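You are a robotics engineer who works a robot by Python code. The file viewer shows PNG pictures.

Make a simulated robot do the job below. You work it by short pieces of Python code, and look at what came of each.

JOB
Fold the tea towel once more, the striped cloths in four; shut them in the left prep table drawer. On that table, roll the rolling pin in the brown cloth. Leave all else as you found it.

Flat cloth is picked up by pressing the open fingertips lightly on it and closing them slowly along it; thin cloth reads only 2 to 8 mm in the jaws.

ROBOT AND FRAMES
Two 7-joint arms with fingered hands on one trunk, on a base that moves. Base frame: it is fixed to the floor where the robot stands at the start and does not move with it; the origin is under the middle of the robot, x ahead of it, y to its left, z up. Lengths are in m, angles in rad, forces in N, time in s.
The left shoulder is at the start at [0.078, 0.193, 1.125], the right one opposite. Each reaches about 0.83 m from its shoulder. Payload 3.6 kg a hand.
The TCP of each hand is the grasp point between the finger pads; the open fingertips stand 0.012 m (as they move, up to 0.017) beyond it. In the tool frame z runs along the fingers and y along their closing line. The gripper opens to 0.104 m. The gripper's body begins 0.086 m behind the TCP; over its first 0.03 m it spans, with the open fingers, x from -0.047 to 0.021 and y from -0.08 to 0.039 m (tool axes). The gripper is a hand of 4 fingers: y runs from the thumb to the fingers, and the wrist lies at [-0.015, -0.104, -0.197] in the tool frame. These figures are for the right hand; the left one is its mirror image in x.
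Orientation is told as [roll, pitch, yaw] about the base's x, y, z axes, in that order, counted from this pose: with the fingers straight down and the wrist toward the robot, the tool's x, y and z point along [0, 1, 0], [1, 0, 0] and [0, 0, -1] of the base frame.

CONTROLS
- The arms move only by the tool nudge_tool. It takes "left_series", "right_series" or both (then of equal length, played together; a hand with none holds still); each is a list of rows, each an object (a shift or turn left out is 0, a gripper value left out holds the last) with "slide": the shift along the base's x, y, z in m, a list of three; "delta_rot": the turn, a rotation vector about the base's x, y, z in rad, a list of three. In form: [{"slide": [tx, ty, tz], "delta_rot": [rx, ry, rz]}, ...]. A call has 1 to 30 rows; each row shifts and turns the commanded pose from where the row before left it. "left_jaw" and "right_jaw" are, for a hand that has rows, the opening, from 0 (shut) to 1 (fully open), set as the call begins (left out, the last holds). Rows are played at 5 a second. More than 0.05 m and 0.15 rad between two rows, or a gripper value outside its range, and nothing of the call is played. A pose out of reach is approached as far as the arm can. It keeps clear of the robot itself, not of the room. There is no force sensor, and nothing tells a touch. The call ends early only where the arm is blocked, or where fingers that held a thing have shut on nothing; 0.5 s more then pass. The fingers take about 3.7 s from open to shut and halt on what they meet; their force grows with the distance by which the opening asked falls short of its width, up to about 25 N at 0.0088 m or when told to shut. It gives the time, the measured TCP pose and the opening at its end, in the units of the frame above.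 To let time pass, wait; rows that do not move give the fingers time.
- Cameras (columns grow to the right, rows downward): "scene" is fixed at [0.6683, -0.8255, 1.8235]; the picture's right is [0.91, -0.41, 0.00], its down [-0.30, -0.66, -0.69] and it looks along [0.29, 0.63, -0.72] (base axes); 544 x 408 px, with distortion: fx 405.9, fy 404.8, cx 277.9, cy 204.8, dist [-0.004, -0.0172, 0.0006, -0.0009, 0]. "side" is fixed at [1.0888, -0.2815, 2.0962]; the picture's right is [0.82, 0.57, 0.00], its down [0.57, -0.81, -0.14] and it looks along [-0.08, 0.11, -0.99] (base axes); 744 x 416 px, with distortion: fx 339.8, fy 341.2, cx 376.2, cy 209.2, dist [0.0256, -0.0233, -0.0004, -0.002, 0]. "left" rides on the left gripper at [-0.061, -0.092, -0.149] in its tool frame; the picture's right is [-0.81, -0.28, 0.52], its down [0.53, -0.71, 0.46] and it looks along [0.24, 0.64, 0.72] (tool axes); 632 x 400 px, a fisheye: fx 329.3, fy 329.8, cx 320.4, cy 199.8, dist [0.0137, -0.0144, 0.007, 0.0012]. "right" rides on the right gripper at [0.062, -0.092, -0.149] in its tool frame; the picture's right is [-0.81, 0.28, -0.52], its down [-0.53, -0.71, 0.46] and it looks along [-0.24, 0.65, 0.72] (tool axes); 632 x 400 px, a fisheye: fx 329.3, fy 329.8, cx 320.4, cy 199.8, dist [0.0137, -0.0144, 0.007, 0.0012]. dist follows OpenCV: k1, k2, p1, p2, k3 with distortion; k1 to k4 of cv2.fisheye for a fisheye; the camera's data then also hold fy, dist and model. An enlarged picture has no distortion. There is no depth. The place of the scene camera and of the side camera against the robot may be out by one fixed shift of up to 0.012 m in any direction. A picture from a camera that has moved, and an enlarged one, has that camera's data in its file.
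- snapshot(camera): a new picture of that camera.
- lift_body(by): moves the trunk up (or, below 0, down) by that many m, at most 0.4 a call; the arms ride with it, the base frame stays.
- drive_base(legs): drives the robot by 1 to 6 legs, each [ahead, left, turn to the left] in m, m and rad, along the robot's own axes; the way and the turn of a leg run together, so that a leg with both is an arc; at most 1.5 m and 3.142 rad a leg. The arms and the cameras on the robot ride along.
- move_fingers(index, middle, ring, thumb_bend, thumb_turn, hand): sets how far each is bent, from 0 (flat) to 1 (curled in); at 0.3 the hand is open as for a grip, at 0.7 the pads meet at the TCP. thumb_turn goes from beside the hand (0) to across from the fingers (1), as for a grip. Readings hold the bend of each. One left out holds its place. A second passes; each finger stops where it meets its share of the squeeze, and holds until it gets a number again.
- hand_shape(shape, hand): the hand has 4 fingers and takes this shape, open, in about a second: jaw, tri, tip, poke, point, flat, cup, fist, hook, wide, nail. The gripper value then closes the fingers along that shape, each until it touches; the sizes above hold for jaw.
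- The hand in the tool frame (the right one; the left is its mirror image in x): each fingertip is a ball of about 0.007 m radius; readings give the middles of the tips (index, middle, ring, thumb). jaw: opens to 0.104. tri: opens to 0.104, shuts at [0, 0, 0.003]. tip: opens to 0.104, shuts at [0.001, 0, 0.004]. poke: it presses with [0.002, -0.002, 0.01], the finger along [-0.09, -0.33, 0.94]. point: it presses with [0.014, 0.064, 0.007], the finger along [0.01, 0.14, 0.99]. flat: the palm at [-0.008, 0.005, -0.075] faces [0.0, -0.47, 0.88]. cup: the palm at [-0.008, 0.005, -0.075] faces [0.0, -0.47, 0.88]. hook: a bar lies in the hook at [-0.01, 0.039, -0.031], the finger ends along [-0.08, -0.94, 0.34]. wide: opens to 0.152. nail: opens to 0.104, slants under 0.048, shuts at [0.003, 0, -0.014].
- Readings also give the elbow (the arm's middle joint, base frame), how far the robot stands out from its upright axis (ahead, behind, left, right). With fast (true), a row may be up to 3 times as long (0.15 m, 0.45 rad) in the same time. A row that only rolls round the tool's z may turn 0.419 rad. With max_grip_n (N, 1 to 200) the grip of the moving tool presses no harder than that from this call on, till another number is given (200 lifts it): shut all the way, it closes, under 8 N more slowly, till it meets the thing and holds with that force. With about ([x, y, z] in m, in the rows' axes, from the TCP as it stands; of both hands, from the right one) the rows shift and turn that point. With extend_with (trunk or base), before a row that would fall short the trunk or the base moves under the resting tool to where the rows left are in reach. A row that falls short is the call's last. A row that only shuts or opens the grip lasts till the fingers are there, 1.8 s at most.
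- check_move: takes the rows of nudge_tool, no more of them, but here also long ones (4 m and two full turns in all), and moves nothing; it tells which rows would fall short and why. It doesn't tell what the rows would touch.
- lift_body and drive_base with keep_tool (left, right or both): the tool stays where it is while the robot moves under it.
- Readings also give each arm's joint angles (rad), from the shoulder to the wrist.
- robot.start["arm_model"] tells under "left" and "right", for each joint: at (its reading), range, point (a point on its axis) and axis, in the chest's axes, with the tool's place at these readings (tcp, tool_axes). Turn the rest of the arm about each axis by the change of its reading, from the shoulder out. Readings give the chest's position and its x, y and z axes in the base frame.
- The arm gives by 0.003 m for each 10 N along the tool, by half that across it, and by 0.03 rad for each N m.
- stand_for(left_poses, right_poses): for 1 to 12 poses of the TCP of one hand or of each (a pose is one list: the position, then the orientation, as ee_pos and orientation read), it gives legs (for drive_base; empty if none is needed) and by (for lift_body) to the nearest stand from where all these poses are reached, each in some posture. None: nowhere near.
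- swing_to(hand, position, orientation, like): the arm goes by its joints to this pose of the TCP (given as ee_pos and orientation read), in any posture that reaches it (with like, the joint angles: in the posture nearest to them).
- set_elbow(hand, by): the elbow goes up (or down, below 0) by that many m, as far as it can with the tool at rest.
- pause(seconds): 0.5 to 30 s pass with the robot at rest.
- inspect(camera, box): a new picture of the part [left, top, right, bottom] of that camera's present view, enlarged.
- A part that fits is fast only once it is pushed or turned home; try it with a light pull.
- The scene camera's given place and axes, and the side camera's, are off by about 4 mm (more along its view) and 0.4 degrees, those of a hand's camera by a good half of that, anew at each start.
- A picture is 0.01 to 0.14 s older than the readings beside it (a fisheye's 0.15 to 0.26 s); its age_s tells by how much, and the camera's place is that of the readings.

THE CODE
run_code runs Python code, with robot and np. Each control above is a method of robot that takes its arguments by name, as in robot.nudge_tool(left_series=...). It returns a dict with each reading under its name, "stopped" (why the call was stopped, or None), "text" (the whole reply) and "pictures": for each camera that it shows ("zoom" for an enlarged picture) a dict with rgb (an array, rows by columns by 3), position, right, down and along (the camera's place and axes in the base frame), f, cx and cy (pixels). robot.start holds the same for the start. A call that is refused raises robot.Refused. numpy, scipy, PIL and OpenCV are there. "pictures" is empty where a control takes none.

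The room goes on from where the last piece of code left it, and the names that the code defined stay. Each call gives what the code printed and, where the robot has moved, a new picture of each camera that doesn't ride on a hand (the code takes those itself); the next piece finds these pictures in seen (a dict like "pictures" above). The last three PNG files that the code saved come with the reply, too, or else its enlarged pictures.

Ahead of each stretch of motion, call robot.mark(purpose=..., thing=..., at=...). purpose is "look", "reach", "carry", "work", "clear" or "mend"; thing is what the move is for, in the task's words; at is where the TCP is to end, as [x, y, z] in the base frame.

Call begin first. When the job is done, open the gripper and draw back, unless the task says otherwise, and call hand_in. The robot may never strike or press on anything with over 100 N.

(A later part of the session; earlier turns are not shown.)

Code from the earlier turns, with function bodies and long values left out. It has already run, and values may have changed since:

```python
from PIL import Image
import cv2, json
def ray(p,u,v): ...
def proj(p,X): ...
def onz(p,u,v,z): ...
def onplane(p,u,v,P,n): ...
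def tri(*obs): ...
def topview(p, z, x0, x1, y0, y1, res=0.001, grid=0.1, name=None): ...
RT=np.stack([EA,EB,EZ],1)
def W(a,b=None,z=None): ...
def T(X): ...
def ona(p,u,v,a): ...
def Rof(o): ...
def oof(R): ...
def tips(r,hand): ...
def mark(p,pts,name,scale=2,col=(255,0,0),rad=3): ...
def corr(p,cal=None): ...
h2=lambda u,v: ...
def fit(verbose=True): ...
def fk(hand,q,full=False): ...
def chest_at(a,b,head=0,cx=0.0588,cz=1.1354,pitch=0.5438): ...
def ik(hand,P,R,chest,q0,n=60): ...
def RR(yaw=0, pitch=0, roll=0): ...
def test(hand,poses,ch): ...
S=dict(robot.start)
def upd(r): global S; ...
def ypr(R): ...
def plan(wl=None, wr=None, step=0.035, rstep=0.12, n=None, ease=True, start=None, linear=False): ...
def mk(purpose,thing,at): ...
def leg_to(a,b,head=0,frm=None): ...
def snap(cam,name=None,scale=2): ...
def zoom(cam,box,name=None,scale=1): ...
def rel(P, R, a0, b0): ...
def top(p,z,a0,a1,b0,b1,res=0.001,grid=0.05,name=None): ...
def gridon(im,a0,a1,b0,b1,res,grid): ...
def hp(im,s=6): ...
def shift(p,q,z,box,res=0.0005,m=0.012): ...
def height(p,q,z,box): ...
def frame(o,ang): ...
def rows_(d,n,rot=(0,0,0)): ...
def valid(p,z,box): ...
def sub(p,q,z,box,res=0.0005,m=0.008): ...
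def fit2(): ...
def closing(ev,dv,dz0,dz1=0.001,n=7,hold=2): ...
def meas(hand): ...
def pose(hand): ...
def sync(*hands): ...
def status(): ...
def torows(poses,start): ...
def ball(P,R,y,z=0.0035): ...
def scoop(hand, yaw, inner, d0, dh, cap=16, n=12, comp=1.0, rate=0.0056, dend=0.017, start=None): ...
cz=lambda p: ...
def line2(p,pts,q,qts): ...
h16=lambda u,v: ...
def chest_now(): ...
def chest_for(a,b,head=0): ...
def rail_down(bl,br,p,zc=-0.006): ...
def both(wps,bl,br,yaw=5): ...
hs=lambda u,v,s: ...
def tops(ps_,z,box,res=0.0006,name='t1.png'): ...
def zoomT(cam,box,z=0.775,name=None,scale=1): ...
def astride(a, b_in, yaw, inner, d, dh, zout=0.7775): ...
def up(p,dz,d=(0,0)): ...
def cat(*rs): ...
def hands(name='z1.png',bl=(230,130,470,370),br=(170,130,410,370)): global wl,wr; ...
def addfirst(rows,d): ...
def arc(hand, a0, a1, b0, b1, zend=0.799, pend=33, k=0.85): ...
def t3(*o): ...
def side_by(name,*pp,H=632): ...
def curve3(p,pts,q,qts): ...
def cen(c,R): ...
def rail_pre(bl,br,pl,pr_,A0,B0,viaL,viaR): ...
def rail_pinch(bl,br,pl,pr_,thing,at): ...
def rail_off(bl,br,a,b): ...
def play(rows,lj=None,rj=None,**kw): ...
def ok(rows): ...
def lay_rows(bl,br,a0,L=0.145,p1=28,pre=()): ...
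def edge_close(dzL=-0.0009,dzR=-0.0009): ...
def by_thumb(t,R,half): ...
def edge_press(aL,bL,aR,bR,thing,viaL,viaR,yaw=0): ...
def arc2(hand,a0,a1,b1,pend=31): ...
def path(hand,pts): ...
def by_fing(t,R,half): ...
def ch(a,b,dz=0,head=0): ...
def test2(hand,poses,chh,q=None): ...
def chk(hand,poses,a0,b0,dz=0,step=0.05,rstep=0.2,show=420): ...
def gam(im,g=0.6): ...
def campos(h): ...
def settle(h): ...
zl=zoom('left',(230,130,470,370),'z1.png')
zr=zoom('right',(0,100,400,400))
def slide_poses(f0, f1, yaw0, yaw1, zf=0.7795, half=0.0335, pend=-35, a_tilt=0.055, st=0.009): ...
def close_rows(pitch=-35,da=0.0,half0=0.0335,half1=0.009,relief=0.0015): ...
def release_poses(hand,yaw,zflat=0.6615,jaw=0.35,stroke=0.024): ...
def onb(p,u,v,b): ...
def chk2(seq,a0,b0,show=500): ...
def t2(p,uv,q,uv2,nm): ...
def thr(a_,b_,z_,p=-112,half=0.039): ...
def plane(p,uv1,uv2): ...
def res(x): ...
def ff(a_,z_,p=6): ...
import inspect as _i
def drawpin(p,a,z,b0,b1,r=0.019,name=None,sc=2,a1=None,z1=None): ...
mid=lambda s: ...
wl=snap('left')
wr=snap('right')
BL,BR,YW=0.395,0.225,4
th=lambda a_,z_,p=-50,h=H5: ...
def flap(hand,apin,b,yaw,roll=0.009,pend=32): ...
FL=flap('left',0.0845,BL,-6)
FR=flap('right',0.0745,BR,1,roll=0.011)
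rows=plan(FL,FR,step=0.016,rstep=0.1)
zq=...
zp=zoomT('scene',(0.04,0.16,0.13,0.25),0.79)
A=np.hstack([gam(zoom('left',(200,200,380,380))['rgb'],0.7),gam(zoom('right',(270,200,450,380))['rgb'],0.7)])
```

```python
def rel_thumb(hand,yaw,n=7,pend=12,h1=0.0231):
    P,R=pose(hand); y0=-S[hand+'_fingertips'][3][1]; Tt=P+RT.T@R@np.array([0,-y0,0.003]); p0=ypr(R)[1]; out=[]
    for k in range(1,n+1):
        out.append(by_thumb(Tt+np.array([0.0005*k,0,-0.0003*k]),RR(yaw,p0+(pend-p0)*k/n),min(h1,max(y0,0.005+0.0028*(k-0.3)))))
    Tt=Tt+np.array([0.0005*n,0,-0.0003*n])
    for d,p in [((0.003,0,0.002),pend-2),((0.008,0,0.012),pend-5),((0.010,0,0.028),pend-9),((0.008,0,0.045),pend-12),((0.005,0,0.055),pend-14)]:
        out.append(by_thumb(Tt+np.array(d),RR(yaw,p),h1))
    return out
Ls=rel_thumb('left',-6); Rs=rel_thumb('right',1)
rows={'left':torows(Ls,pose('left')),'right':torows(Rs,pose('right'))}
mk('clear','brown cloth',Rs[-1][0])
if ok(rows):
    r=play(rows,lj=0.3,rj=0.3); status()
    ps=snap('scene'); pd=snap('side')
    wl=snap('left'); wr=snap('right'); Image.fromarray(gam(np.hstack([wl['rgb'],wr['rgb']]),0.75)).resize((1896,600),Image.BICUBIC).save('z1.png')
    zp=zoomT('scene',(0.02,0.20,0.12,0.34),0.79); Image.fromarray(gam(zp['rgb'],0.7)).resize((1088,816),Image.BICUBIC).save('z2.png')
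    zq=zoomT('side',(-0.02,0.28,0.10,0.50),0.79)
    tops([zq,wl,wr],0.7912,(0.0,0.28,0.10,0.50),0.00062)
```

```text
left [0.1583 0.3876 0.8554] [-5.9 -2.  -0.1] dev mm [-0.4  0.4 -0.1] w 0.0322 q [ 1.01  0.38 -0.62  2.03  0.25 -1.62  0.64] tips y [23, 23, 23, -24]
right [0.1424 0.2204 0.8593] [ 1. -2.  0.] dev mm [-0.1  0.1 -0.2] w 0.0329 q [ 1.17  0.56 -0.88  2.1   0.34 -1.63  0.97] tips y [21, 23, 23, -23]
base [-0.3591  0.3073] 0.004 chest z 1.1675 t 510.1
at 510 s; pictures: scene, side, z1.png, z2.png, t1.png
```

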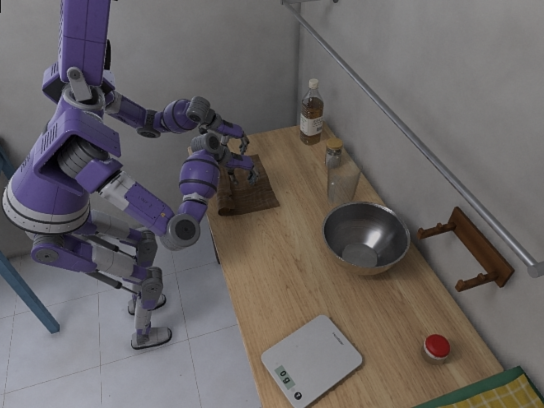

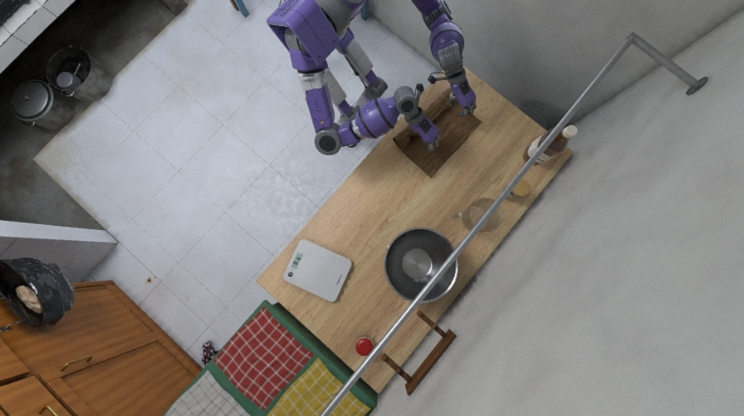

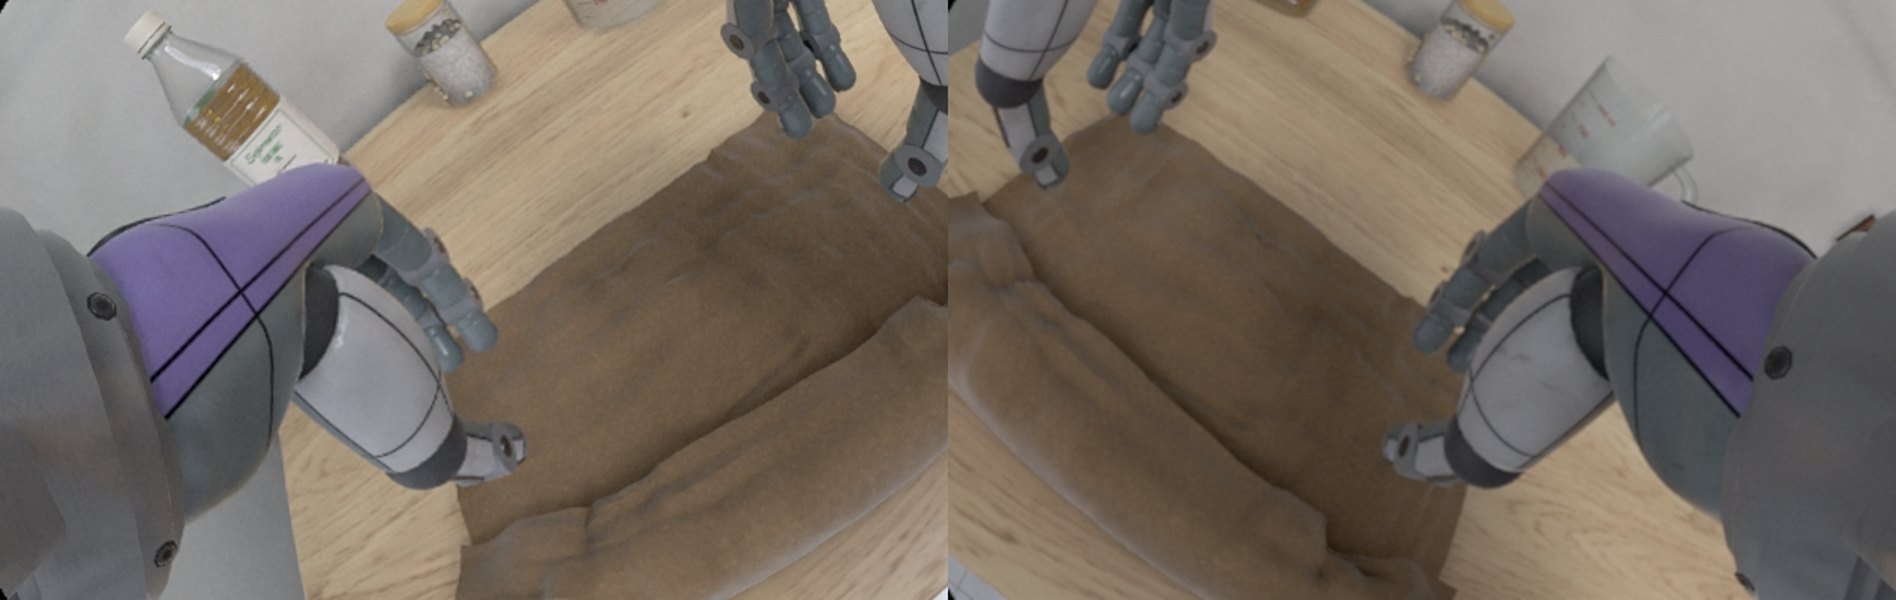

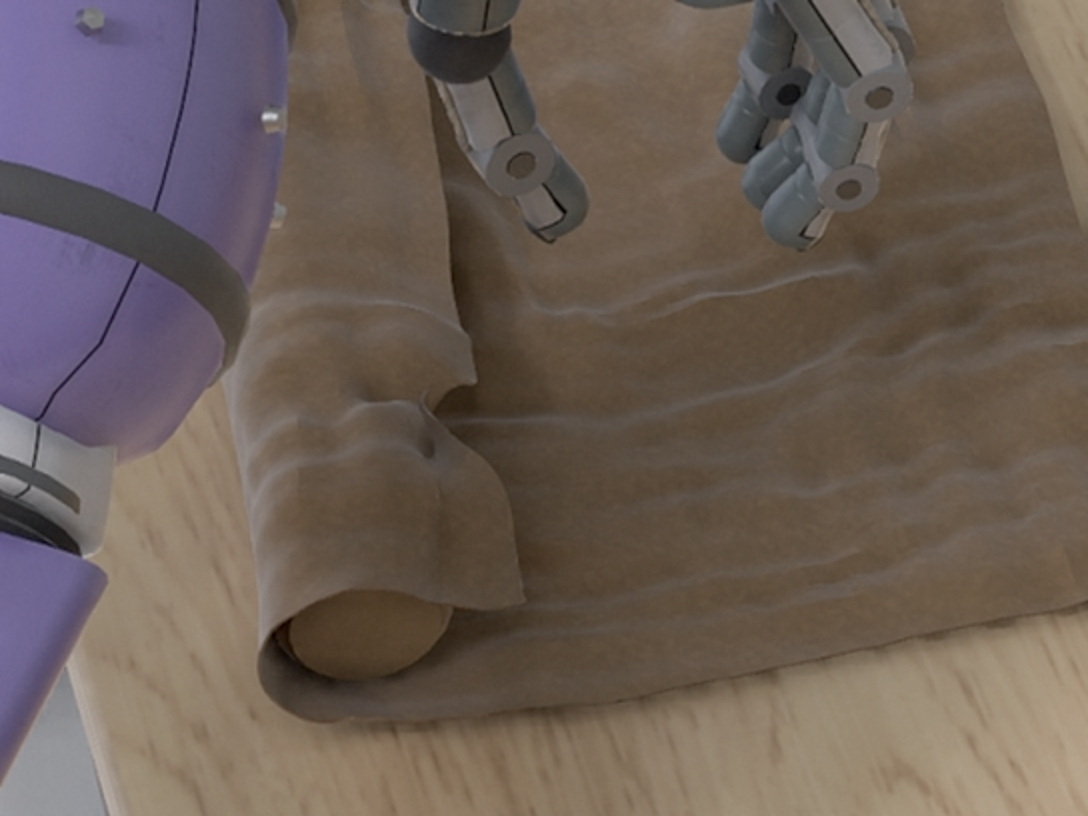

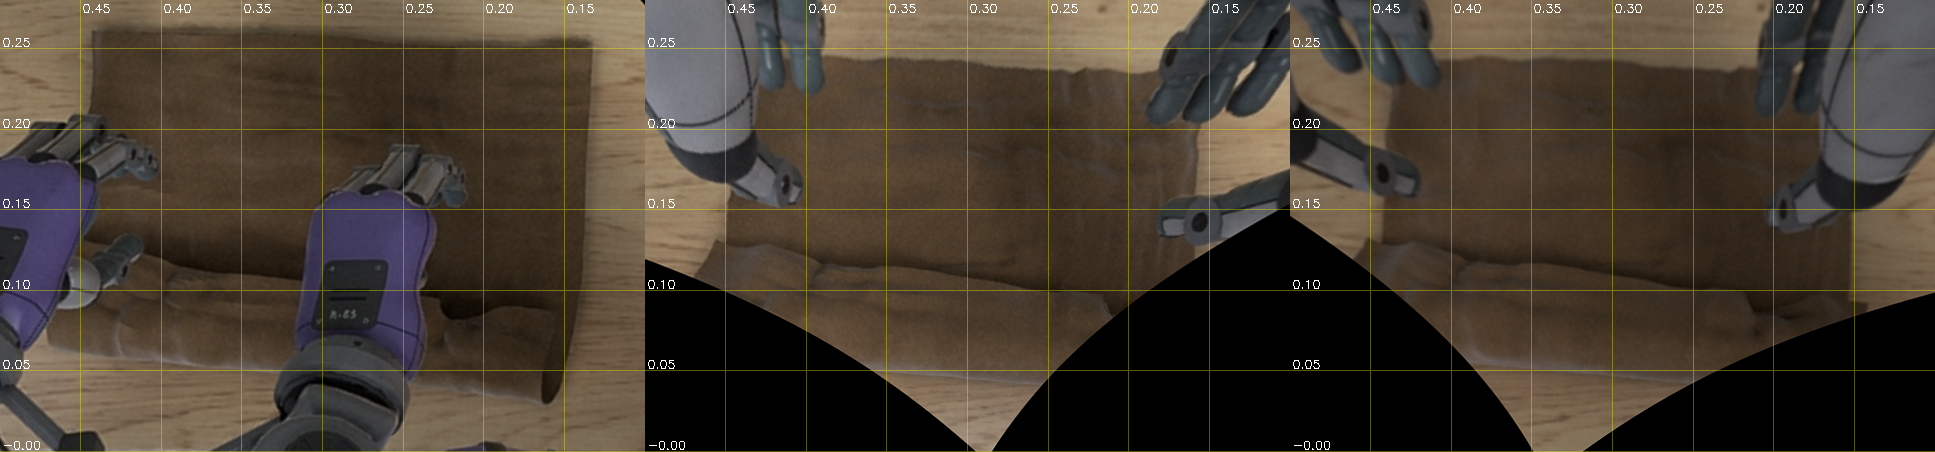

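```python
zp2=zoomT('scene',(0.02,0.20,0.12,0.34),0.79); zq2=zoomT('side',(-0.02,0.28,0.10,0.50),0.79)
Image.fromarray(gam(np.hstack([zp['rgb'],zp2['rgb']]),0.7)).resize((1632,612),Image.BICUBIC).save('z2.png')
tops([zq,zq2],0.7912,(0.0,0.28,0.10,0.50),0.0005)
```

```text
at 510 s; pictures: z2.png, t1.png
```

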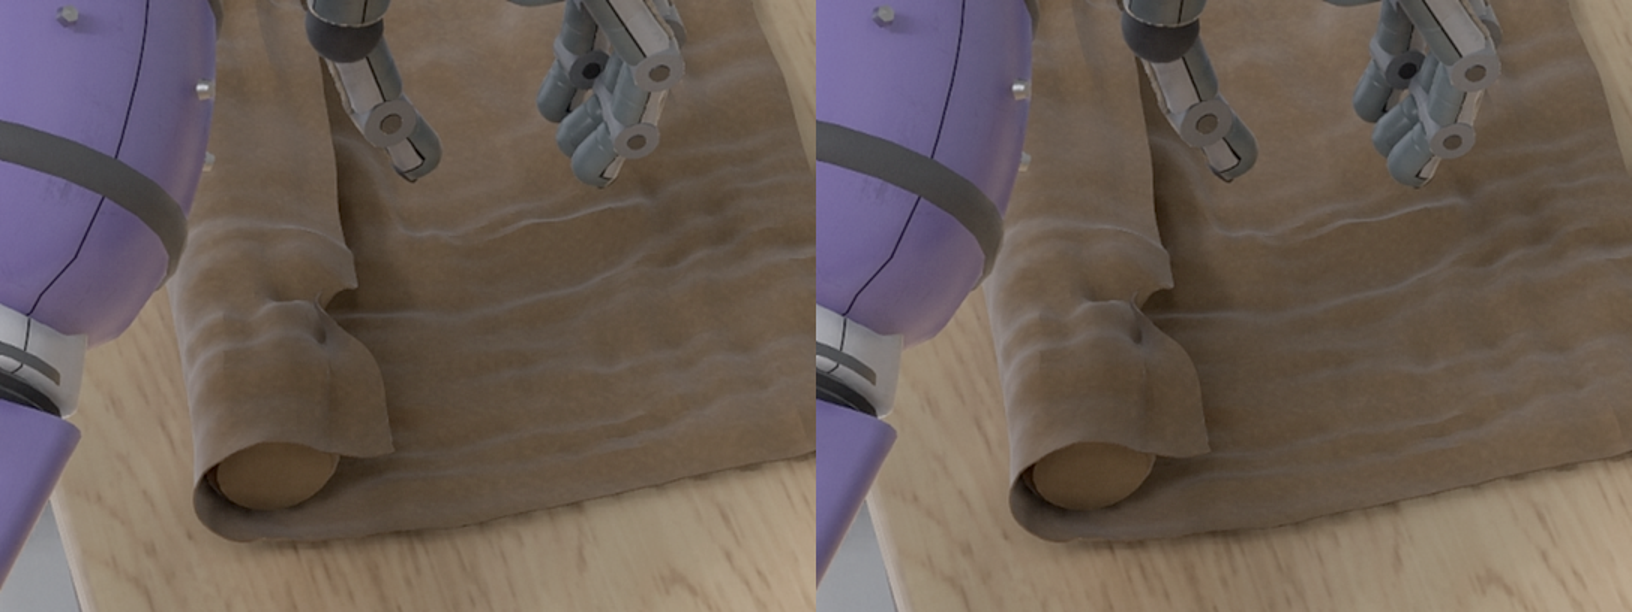

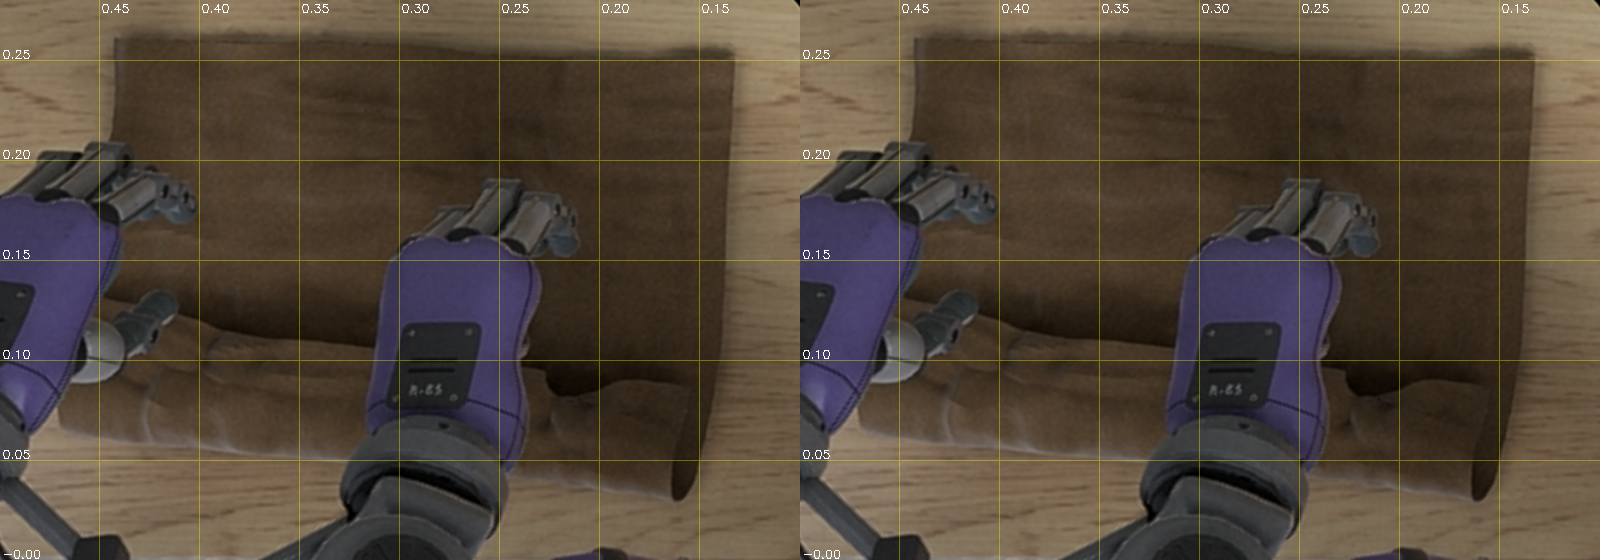

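```python
mk('reach','rolling pin',(-0.02,0.22,0.745))
try:
    r=upd(robot.hand_shape(shape='flat',hand='both'))
except robot.Refused as e:
    print('refused',e)
    r=upd(robot.hand_shape(shape='flat',hand='right')); r=upd(robot.hand_shape(shape='flat',hand='left'))
status(); print(S['left_fingertips'],S['right_fingertips'],S['right_bend'])
M=RT.T@RR(0,-28); print(np.round(np.array(S['right_fingertips'])@M.T,4)); print(np.round(np.array(S['left_fingertips'])@M.T,4))
wl=snap('left'); wr=snap('right'); Image.fromarray(gam(np.hstack([wl['rgb'],wr['rgb']]),0.75)).resize((1896,600),Image.BICUBIC).save('z1.png')
ps=snap('scene'); pd=snap('side')
zp=zoomT('scene',(0.02,0.28,0.12,0.34),0.87); Image.fromarray(gam(zp['rgb'],0.7)).resize((1088,816),Image.BICUBIC).save('z2.png')
zq=zoomT('side',(-0.02,0.28,0.10,0.50),0.87,'z3.png',2)
```

```text
refused no such shape or hand
left [0.1582 0.3875 0.8562] [-5.9 -1.9 -0.1] dev mm [-0.5  0.3  0.7] w 0.0961 q [ 1.01  0.38 -0.62  2.03  0.25 -1.62  0.64] tips y [95, 101, 90, 55]
right [0.1421 0.2205 0.8599] [ 1.1 -1.9  0.1] dev mm [-0.4  0.2  0.4] w 0.0 q [ 1.18  0.56 -0.88  2.1   0.35 -1.63  0.97] tips y [95, 106, 98, 57]
base [-0.359   0.3073] 0.004 chest z 1.1676 t 511.9
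[[-0.0117, 0.0946, -0.0217], [0.0105, 0.1011, -0.0137], [0.0315, 0.0905, -0.0172], [-0.0444, 0.0547, -0.0462]] [[0.0121, 0.0949, -0.0231], [-0.0111, 0.1062, -0.0199], [-0.0318, 0.0984, -0.024], [0.0414, 0.0572, -0.0467]] [0.0, 0.0, 0.0, 0.33, 0.0]
[[ 0.0729  0.0121  0.0649]
 [ 0.0844 -0.0111  0.0674]
 [ 0.0756 -0.0318  0.0674]
 [ 0.0286  0.0414  0.0681]]
[[ 0.0733 -0.0117  0.0636]
 [ 0.0828  0.0105  0.0596]
 [ 0.0718  0.0315  0.0577]
 [ 0.0266 -0.0444  0.0665]]
at 512 s; pictures: scene, side, z1.png, z2.png, z3.png
```

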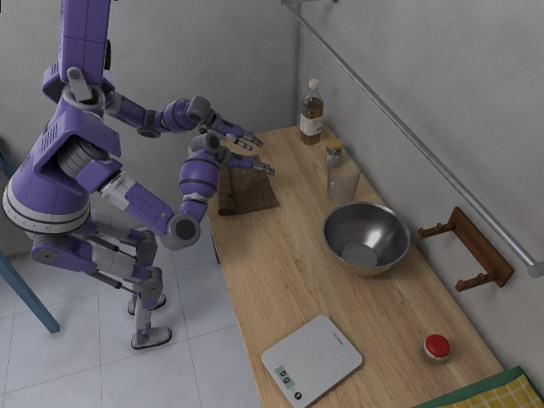

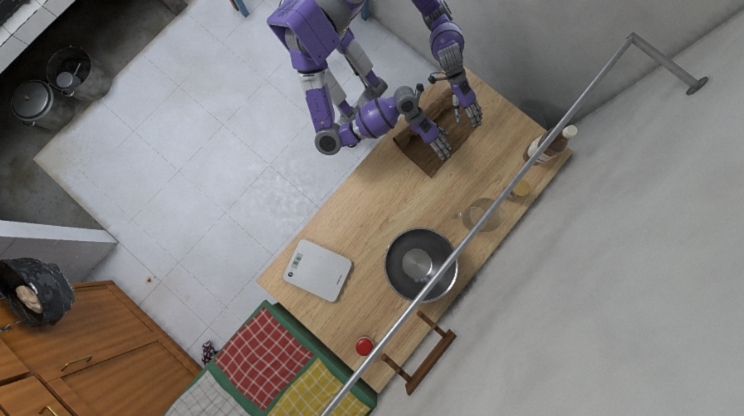

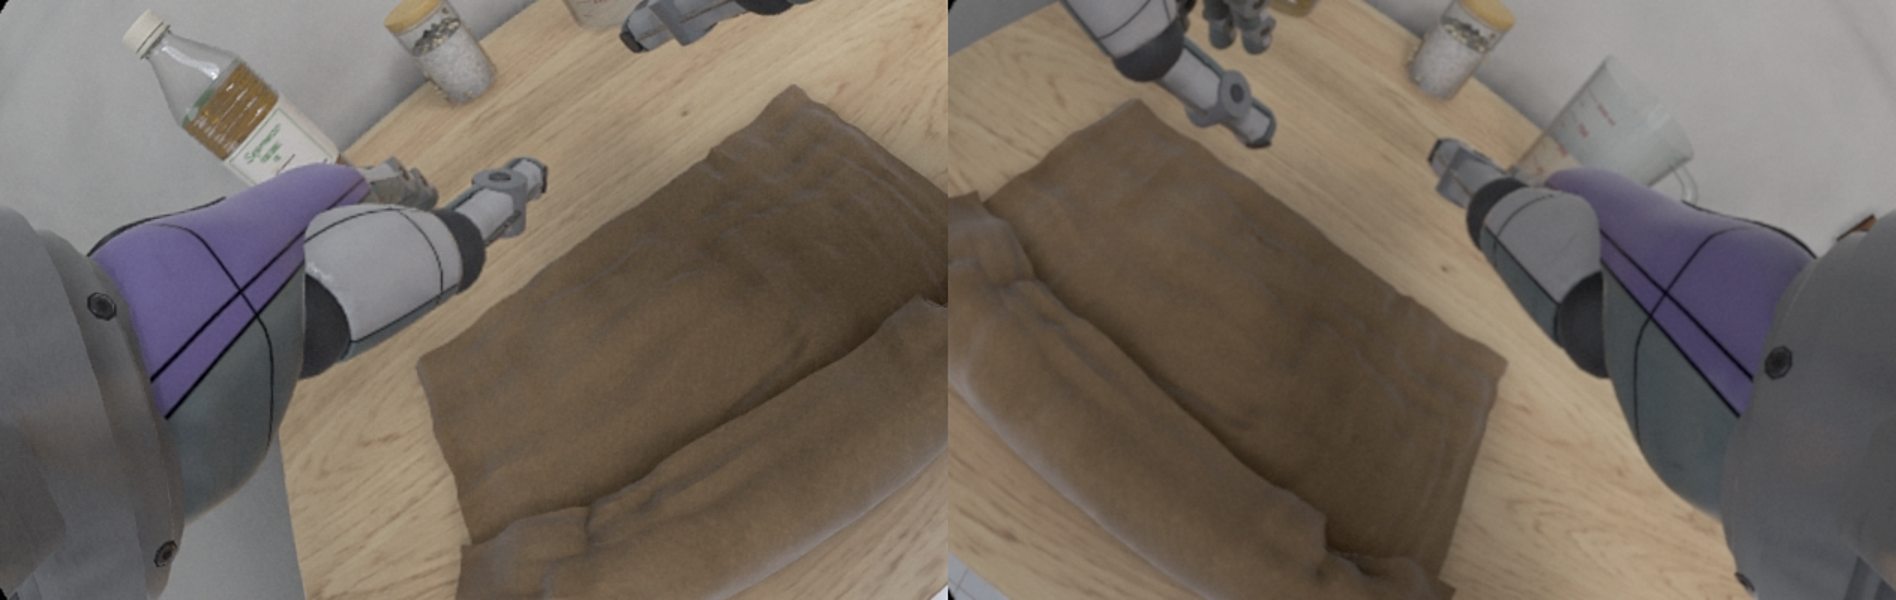

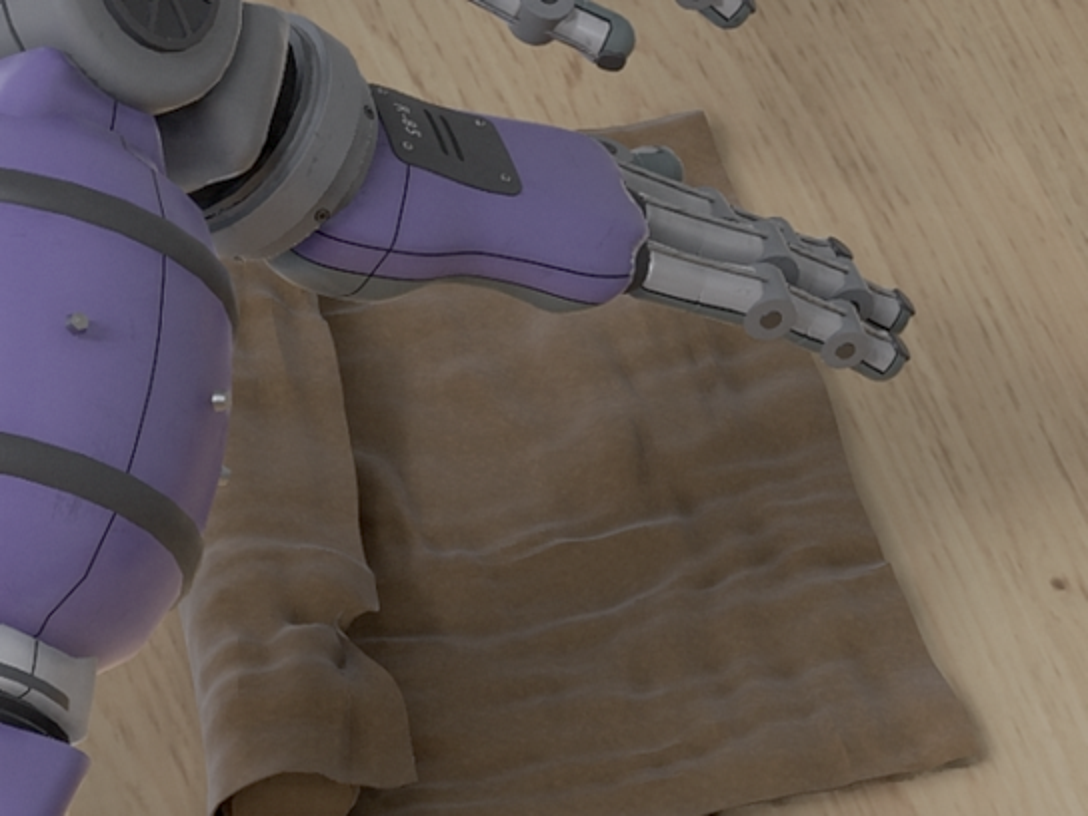

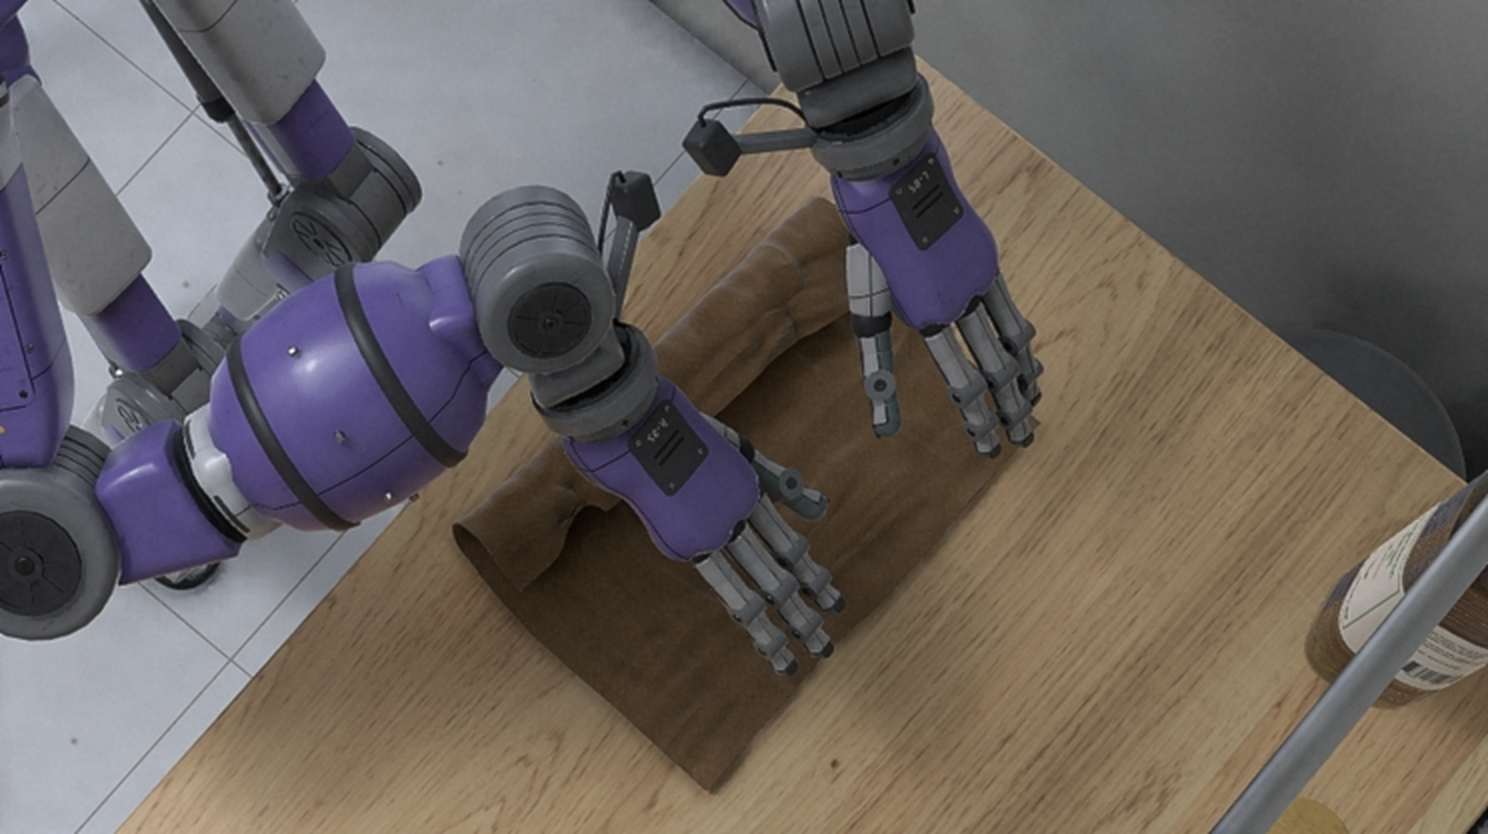

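```python
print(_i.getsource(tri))
P,R=meas('left'); M=RT.T@RR(0,-28)
def tool28(X,h='left'):
    P,R=meas(h); return M@((RT.T@R).T@(np.array(X)-P))
for nm,a_,b_ in [('ring',(460,246),(1150-948,52)),('joint',(497,200),(1225-948,103)),('tip',(528,180),(1256-948,128))]:
    X=tri([(wl,a_[0]/1.5,a_[1]/1.5),(wr,b_[0]/1.5,b_[1]/1.5)]); print(nm,X)
    X=X[0] if isinstance(X,tuple) else X
    print(np.round(tool28(X),4))
zl=zoom('left',(150,90,400,290)); zr=zoom('right',(20,0,260,140))
Image.fromarray(gam(zl['rgb'],0.75)).save('z1.png'); Image.fromarray(gam(zr['rgb'],0.75)).save('z2.png')
```

```text
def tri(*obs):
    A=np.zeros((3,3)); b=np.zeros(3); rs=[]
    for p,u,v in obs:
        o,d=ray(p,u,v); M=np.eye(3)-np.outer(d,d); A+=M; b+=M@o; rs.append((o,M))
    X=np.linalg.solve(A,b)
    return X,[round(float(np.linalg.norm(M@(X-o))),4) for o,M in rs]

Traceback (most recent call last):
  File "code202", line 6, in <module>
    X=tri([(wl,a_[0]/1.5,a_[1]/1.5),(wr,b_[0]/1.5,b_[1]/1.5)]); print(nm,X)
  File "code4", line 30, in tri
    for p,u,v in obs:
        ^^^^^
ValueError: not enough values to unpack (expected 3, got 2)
at 512 s; pictures: none, as the robot has not moved
```

```python
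for nm,a_,b_ in [('ring',(460,246),(1150-948,52)),('joint',(497,200),(1225-948,103)),('tip',(528,180),(1256-948,128))]:
    X,e=tri((wl,a_[0]/1.5,a_[1]/1.5),(wr,b_[0]/1.5,b_[1]/1.5)); print(nm,np.round(X,4),e,np.round(tool28(X),4))
zl=zoom('left',(150,90,400,290)); zr=zoom('right',(20,0,260,140))
def grid28(p,h,bs,name,sc=2):
    im=np.array(Image.fromarray(gam(p['rgb'],0.75)).resize((p['rgb'].shape[1]*sc,p['rgb'].shape[0]*sc),Image.BICUBIC)); P,R=meas(h)
    for z_,col in [(0.059,(0,255,0)),(0.054,(255,255,0)),(0.049,(255,0,0))]:
        A=np.arange(-0.09,0.091,0.01); X=np.array([P+(RT.T@R)@(M.T@np.array([a_,bs,z_])) for a_ in A])
        for a_,(u,v) in zip(A,proj(p,W(X))):
            cv2.circle(im,(int(u*sc),int(v*sc)),3,col,-1)
            if z_==0.049 and round(a_*100)%2==0: cv2.putText(im,'%d'%round(a_*100),(int(u*sc),int(v*sc)+22),0,0.6,(255,255,255),1)
    Image.fromarray(im).save(name)
grid28(zl,'left',-0.028,'z1.png'); grid28(zr,'left',-0.028,'z2.png')
```

```text
ring [1.0015 0.3185 0.9225] [0.0034, 0.0034] [0.7304 0.018  0.4318]
joint [1.0325 0.3017 0.8974] [0.0063, 0.0063] [0.7707 0.0045 0.4236]
tip [1.0378 0.2887 0.8904] [0.0066, 0.0066] [ 0.7797 -0.0078  0.4202]
at 512 s; pictures: z1.png, z2.png
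```

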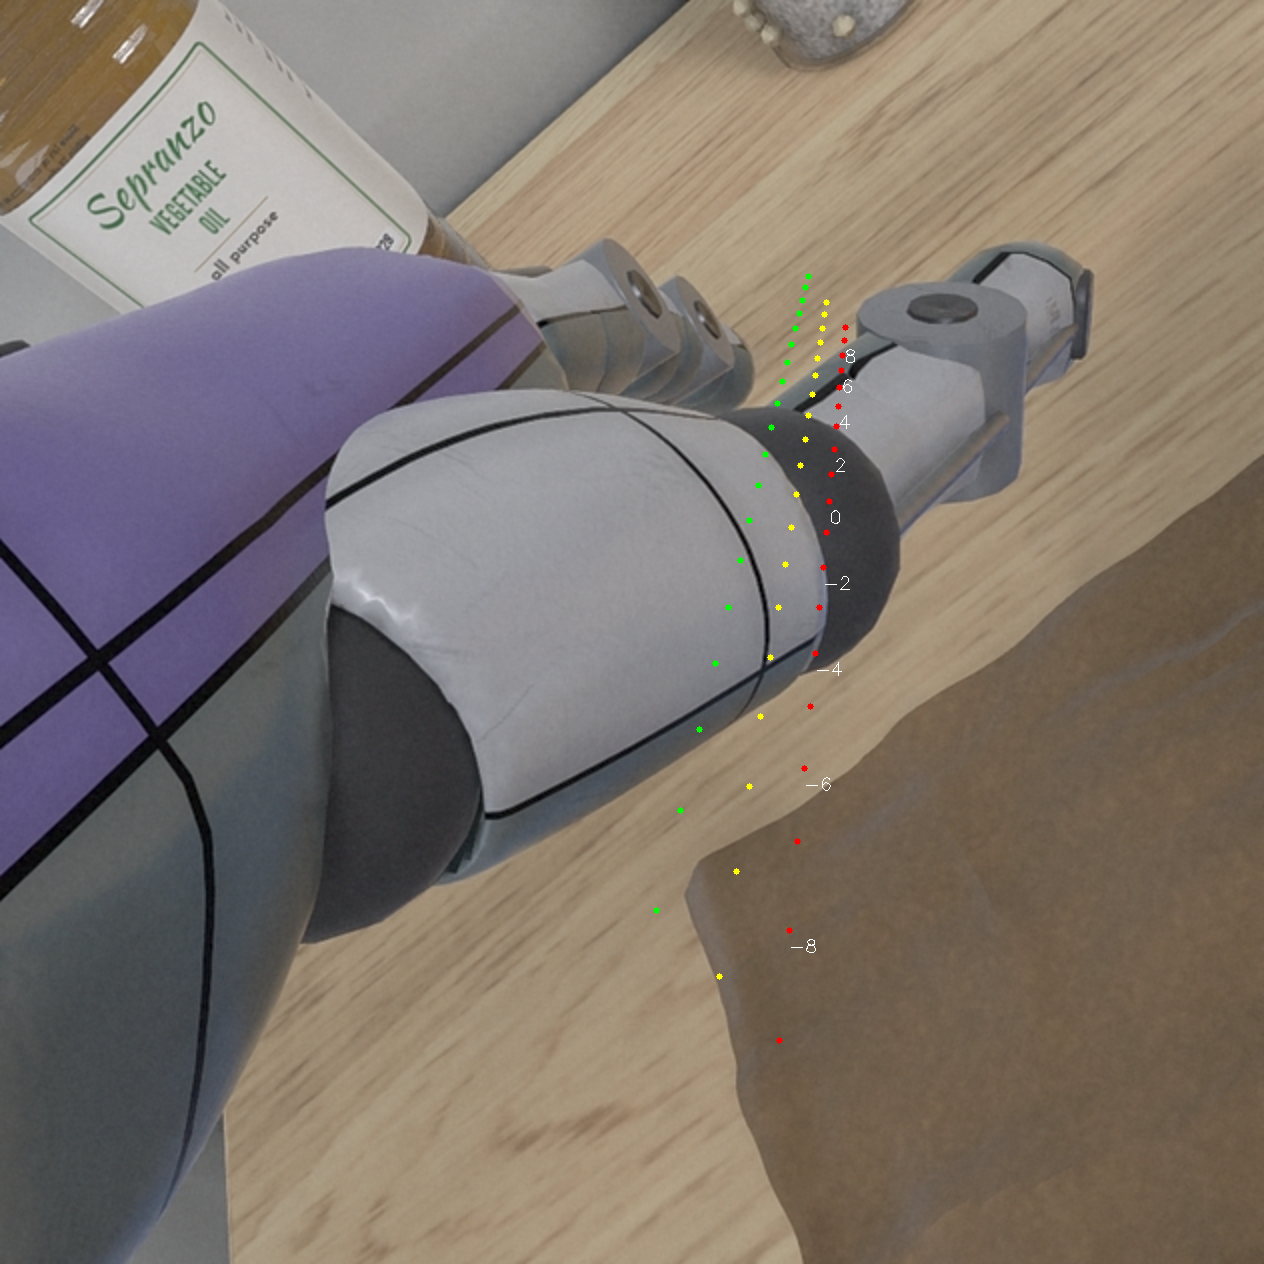

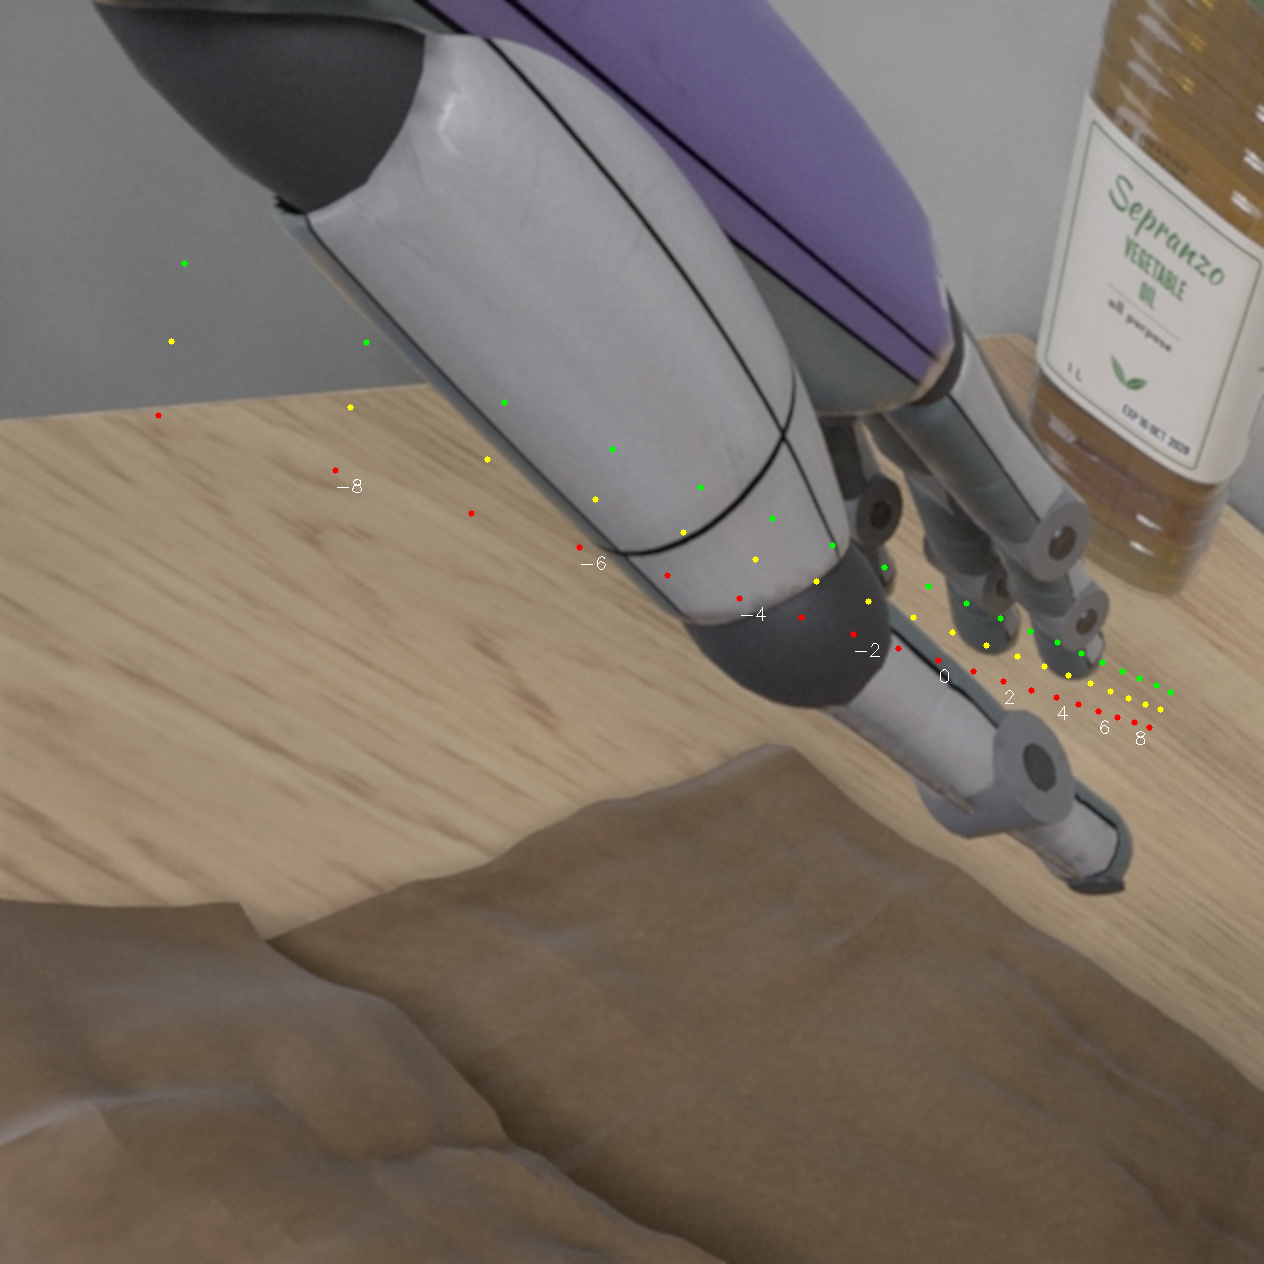

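```python
zr=zoom('right',(290,70,500,280)); zl=zoom('left',(132,70,392,280))
def grid28b(p,h,name,sc=2):
    im=np.array(Image.fromarray(gam(p['rgb'],0.75)).resize((p['rgb'].shape[1]*sc,p['rgb'].shape[0]*sc),Image.BICUBIC)); P,R=meas(h); sg=1 if h=='right' else -1
    for z_,col in [(0.068,(0,255,255)),(0.059,(0,255,0)),(0.054,(255,255,0)),(0.049,(255,0,0))]:
        A=np.arange(-0.08,0.031,0.01); X=np.array([P+(RT.T@R)@(M.T@np.array([a_,sg*np.interp(a_,[-0.08,-0.022,0.029],[0.012,0.033,0.0414]),z_])) for a_ in A])
        for a_,(u,v) in zip(A,proj(p,W(X))):
            cv2.circle(im,(int(u*sc),int(v*sc)),3,col,-1)
            if z_==0.049 and round(a_*100)%2==0: cv2.putText(im,'%d'%round(a_*100),(int(u*sc),int(v*sc)+22),0,0.6,(255,255,255),1)
    Image.fromarray(im).save(name)
grid28b(zr,'right','z1.png')
zq=zoomT('side',(0.04,0.28,0.15,0.45),0.915); zs=zoomT('scene',(0.04,0.28,0.15,0.45),0.915); tops([zq,zs],0.915,(0.0,0.28,0.15,0.47),0.0004)
```

```text
at 512 s; pictures: z1.png, t1.png
```

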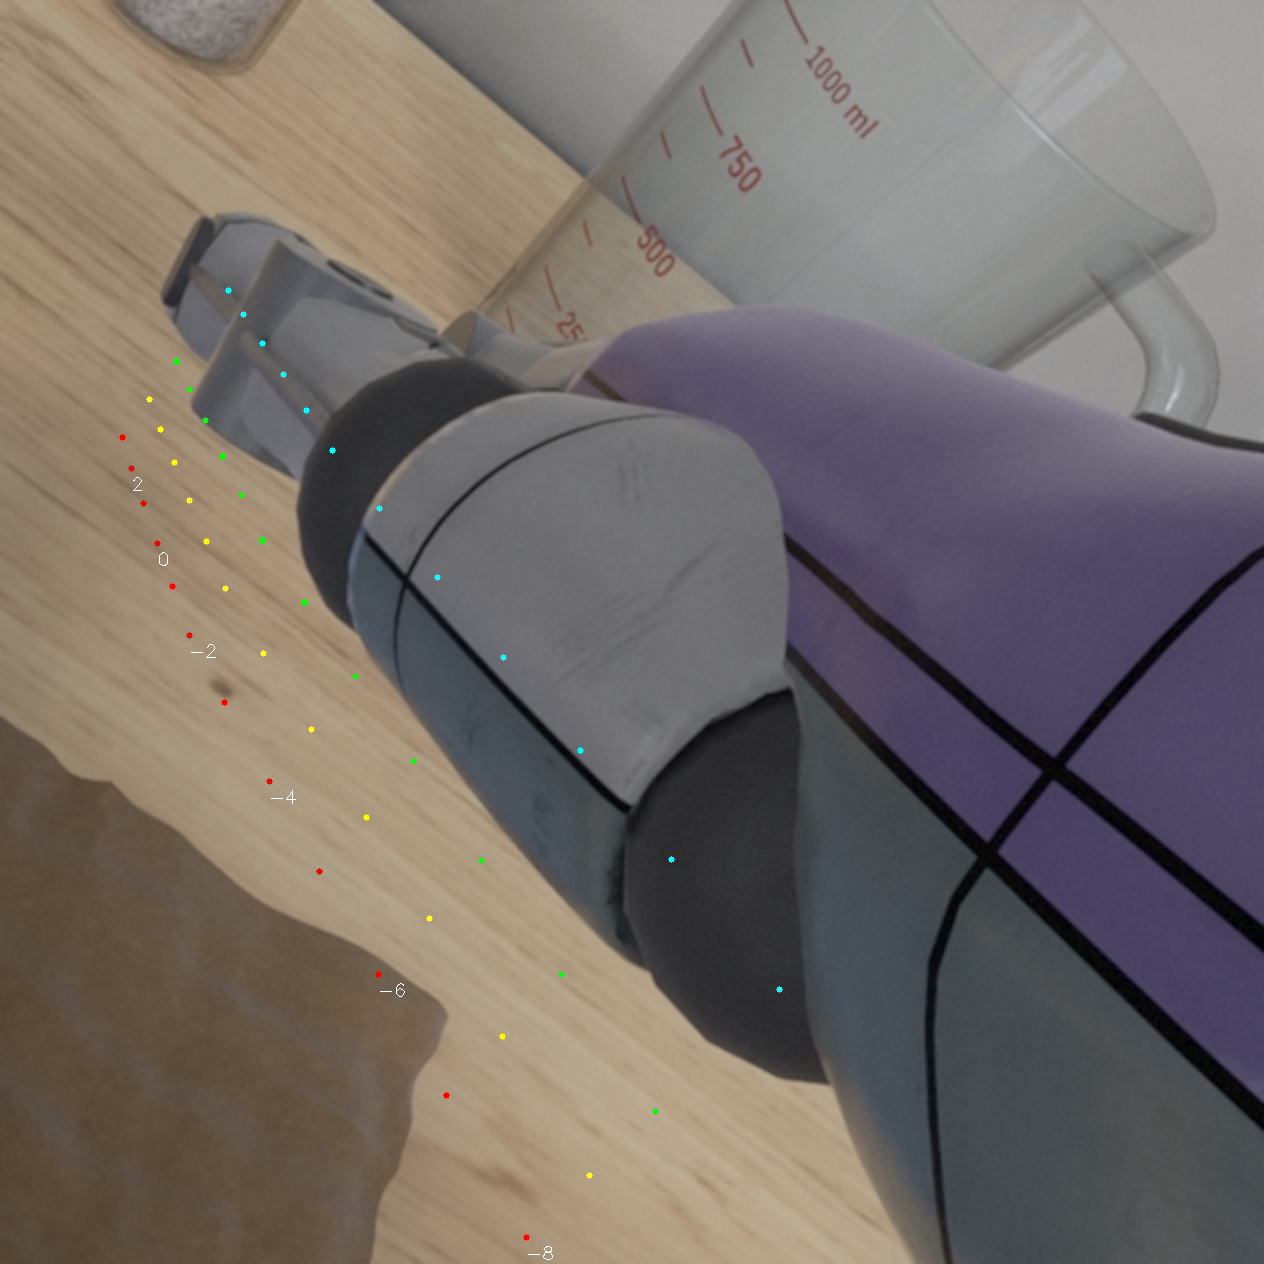

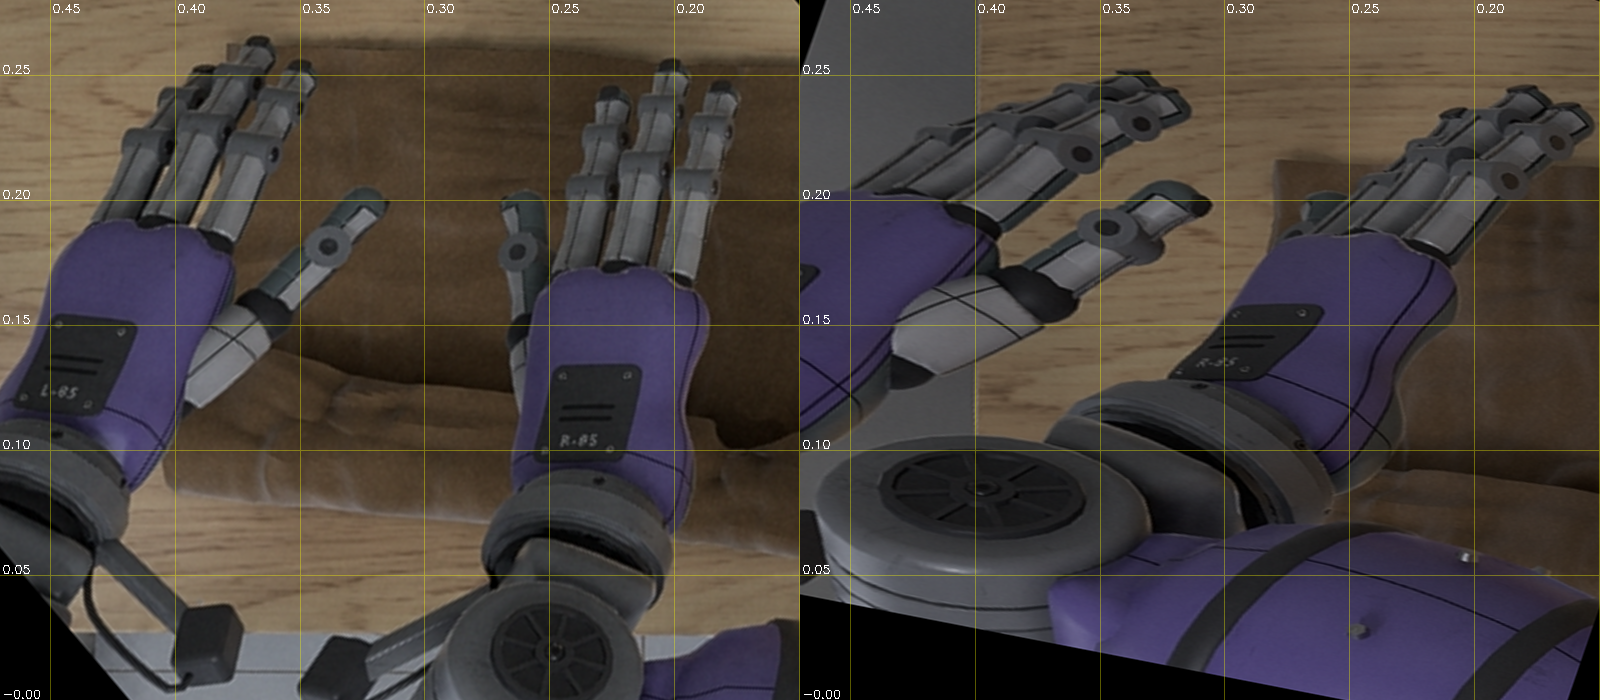

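```python
RL_,RR_=RR(-8,-28),RR(-1,-28)
sL=np.array([0.012,0.386,0.7495]); sR=np.array([-0.006,0.233,0.7495])
rows=plan([((0.075,0.387,0.815),RR(-7,-16)),(sL+[0.002,0,0.022],RL_),(sL+[0,0,0.008],RL_)],[((0.058,0.227,0.817),RR(0,-16)),(sR+[0.002,0,0.022],RR_),(sR+[0,0,0.008],RR_)],step=0.03)
for h in rows: rows[h]+=rows_((0,0,-0.004),2)
mk('reach','rolling pin',sR)
if ok(rows):
    r=play(rows); status()
    print(np.round(np.array(S['right_fingertips'])@M.T,4)); print(np.round(np.array(S['left_fingertips'])@M.T,4)); print(T(np.array(S['left_elbow'])) if 'left_elbow' in S else [k for k in S])
    ps=snap('scene'); pd=snap('side')
    wl=snap('left'); wr=snap('right'); Image.fromarray(gam(np.hstack([wl['rgb'],wr['rgb']]),0.75)).resize((1896,600),Image.BICUBIC).save('z1.png')
    zp=zoomT('scene',(0.02,0.20,0.12,0.34),0.79); Image.fromarray(gam(zp['rgb'],0.7)).resize((1088,816),Image.BICUBIC).save('z2.png')
    zq=zoomT('side',(-0.02,0.28,0.10,0.50),0.79)
    tops([zq],0.7912,(-0.02,0.28,0.10,0.50),0.0005)
```

```text
left [0.0116 0.3862 0.7533] [ -7.8 -28.1  -0.1] dev mm [-0.4  0.2 -0.2] w 0.0 q [ 0.26  0.61 -0.82  2.24 -0.78 -0.94  1.16] tips y [96, 106, 97, 56]
right [-0.0066  0.2339  0.7538] [ -0.8 -28.1   0.1] dev mm [-0.6  0.9  0.3] w 0.0 q [ 0.64  0.69 -1.35  2.24 -0.86 -1.44  1.49] tips y [95, 106, 98, 57]
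base [-0.359   0.3073] 0.004 chest z 1.1679 t 514.6
[[ 0.0729  0.0121  0.0649]
 [ 0.0844 -0.0111  0.0674]
 [ 0.0756 -0.0318  0.0674]
 [ 0.0286  0.0414  0.0681]]
[[ 0.0735 -0.0122  0.0657]
 [ 0.0849  0.0116  0.0664]
 [ 0.0738  0.0333  0.0671]
 [ 0.0269 -0.04    0.068 ]]
[-0.3375  0.6614  0.894 ]
at 515 s; pictures: scene, side, z1.png, z2.png, t1.png
```

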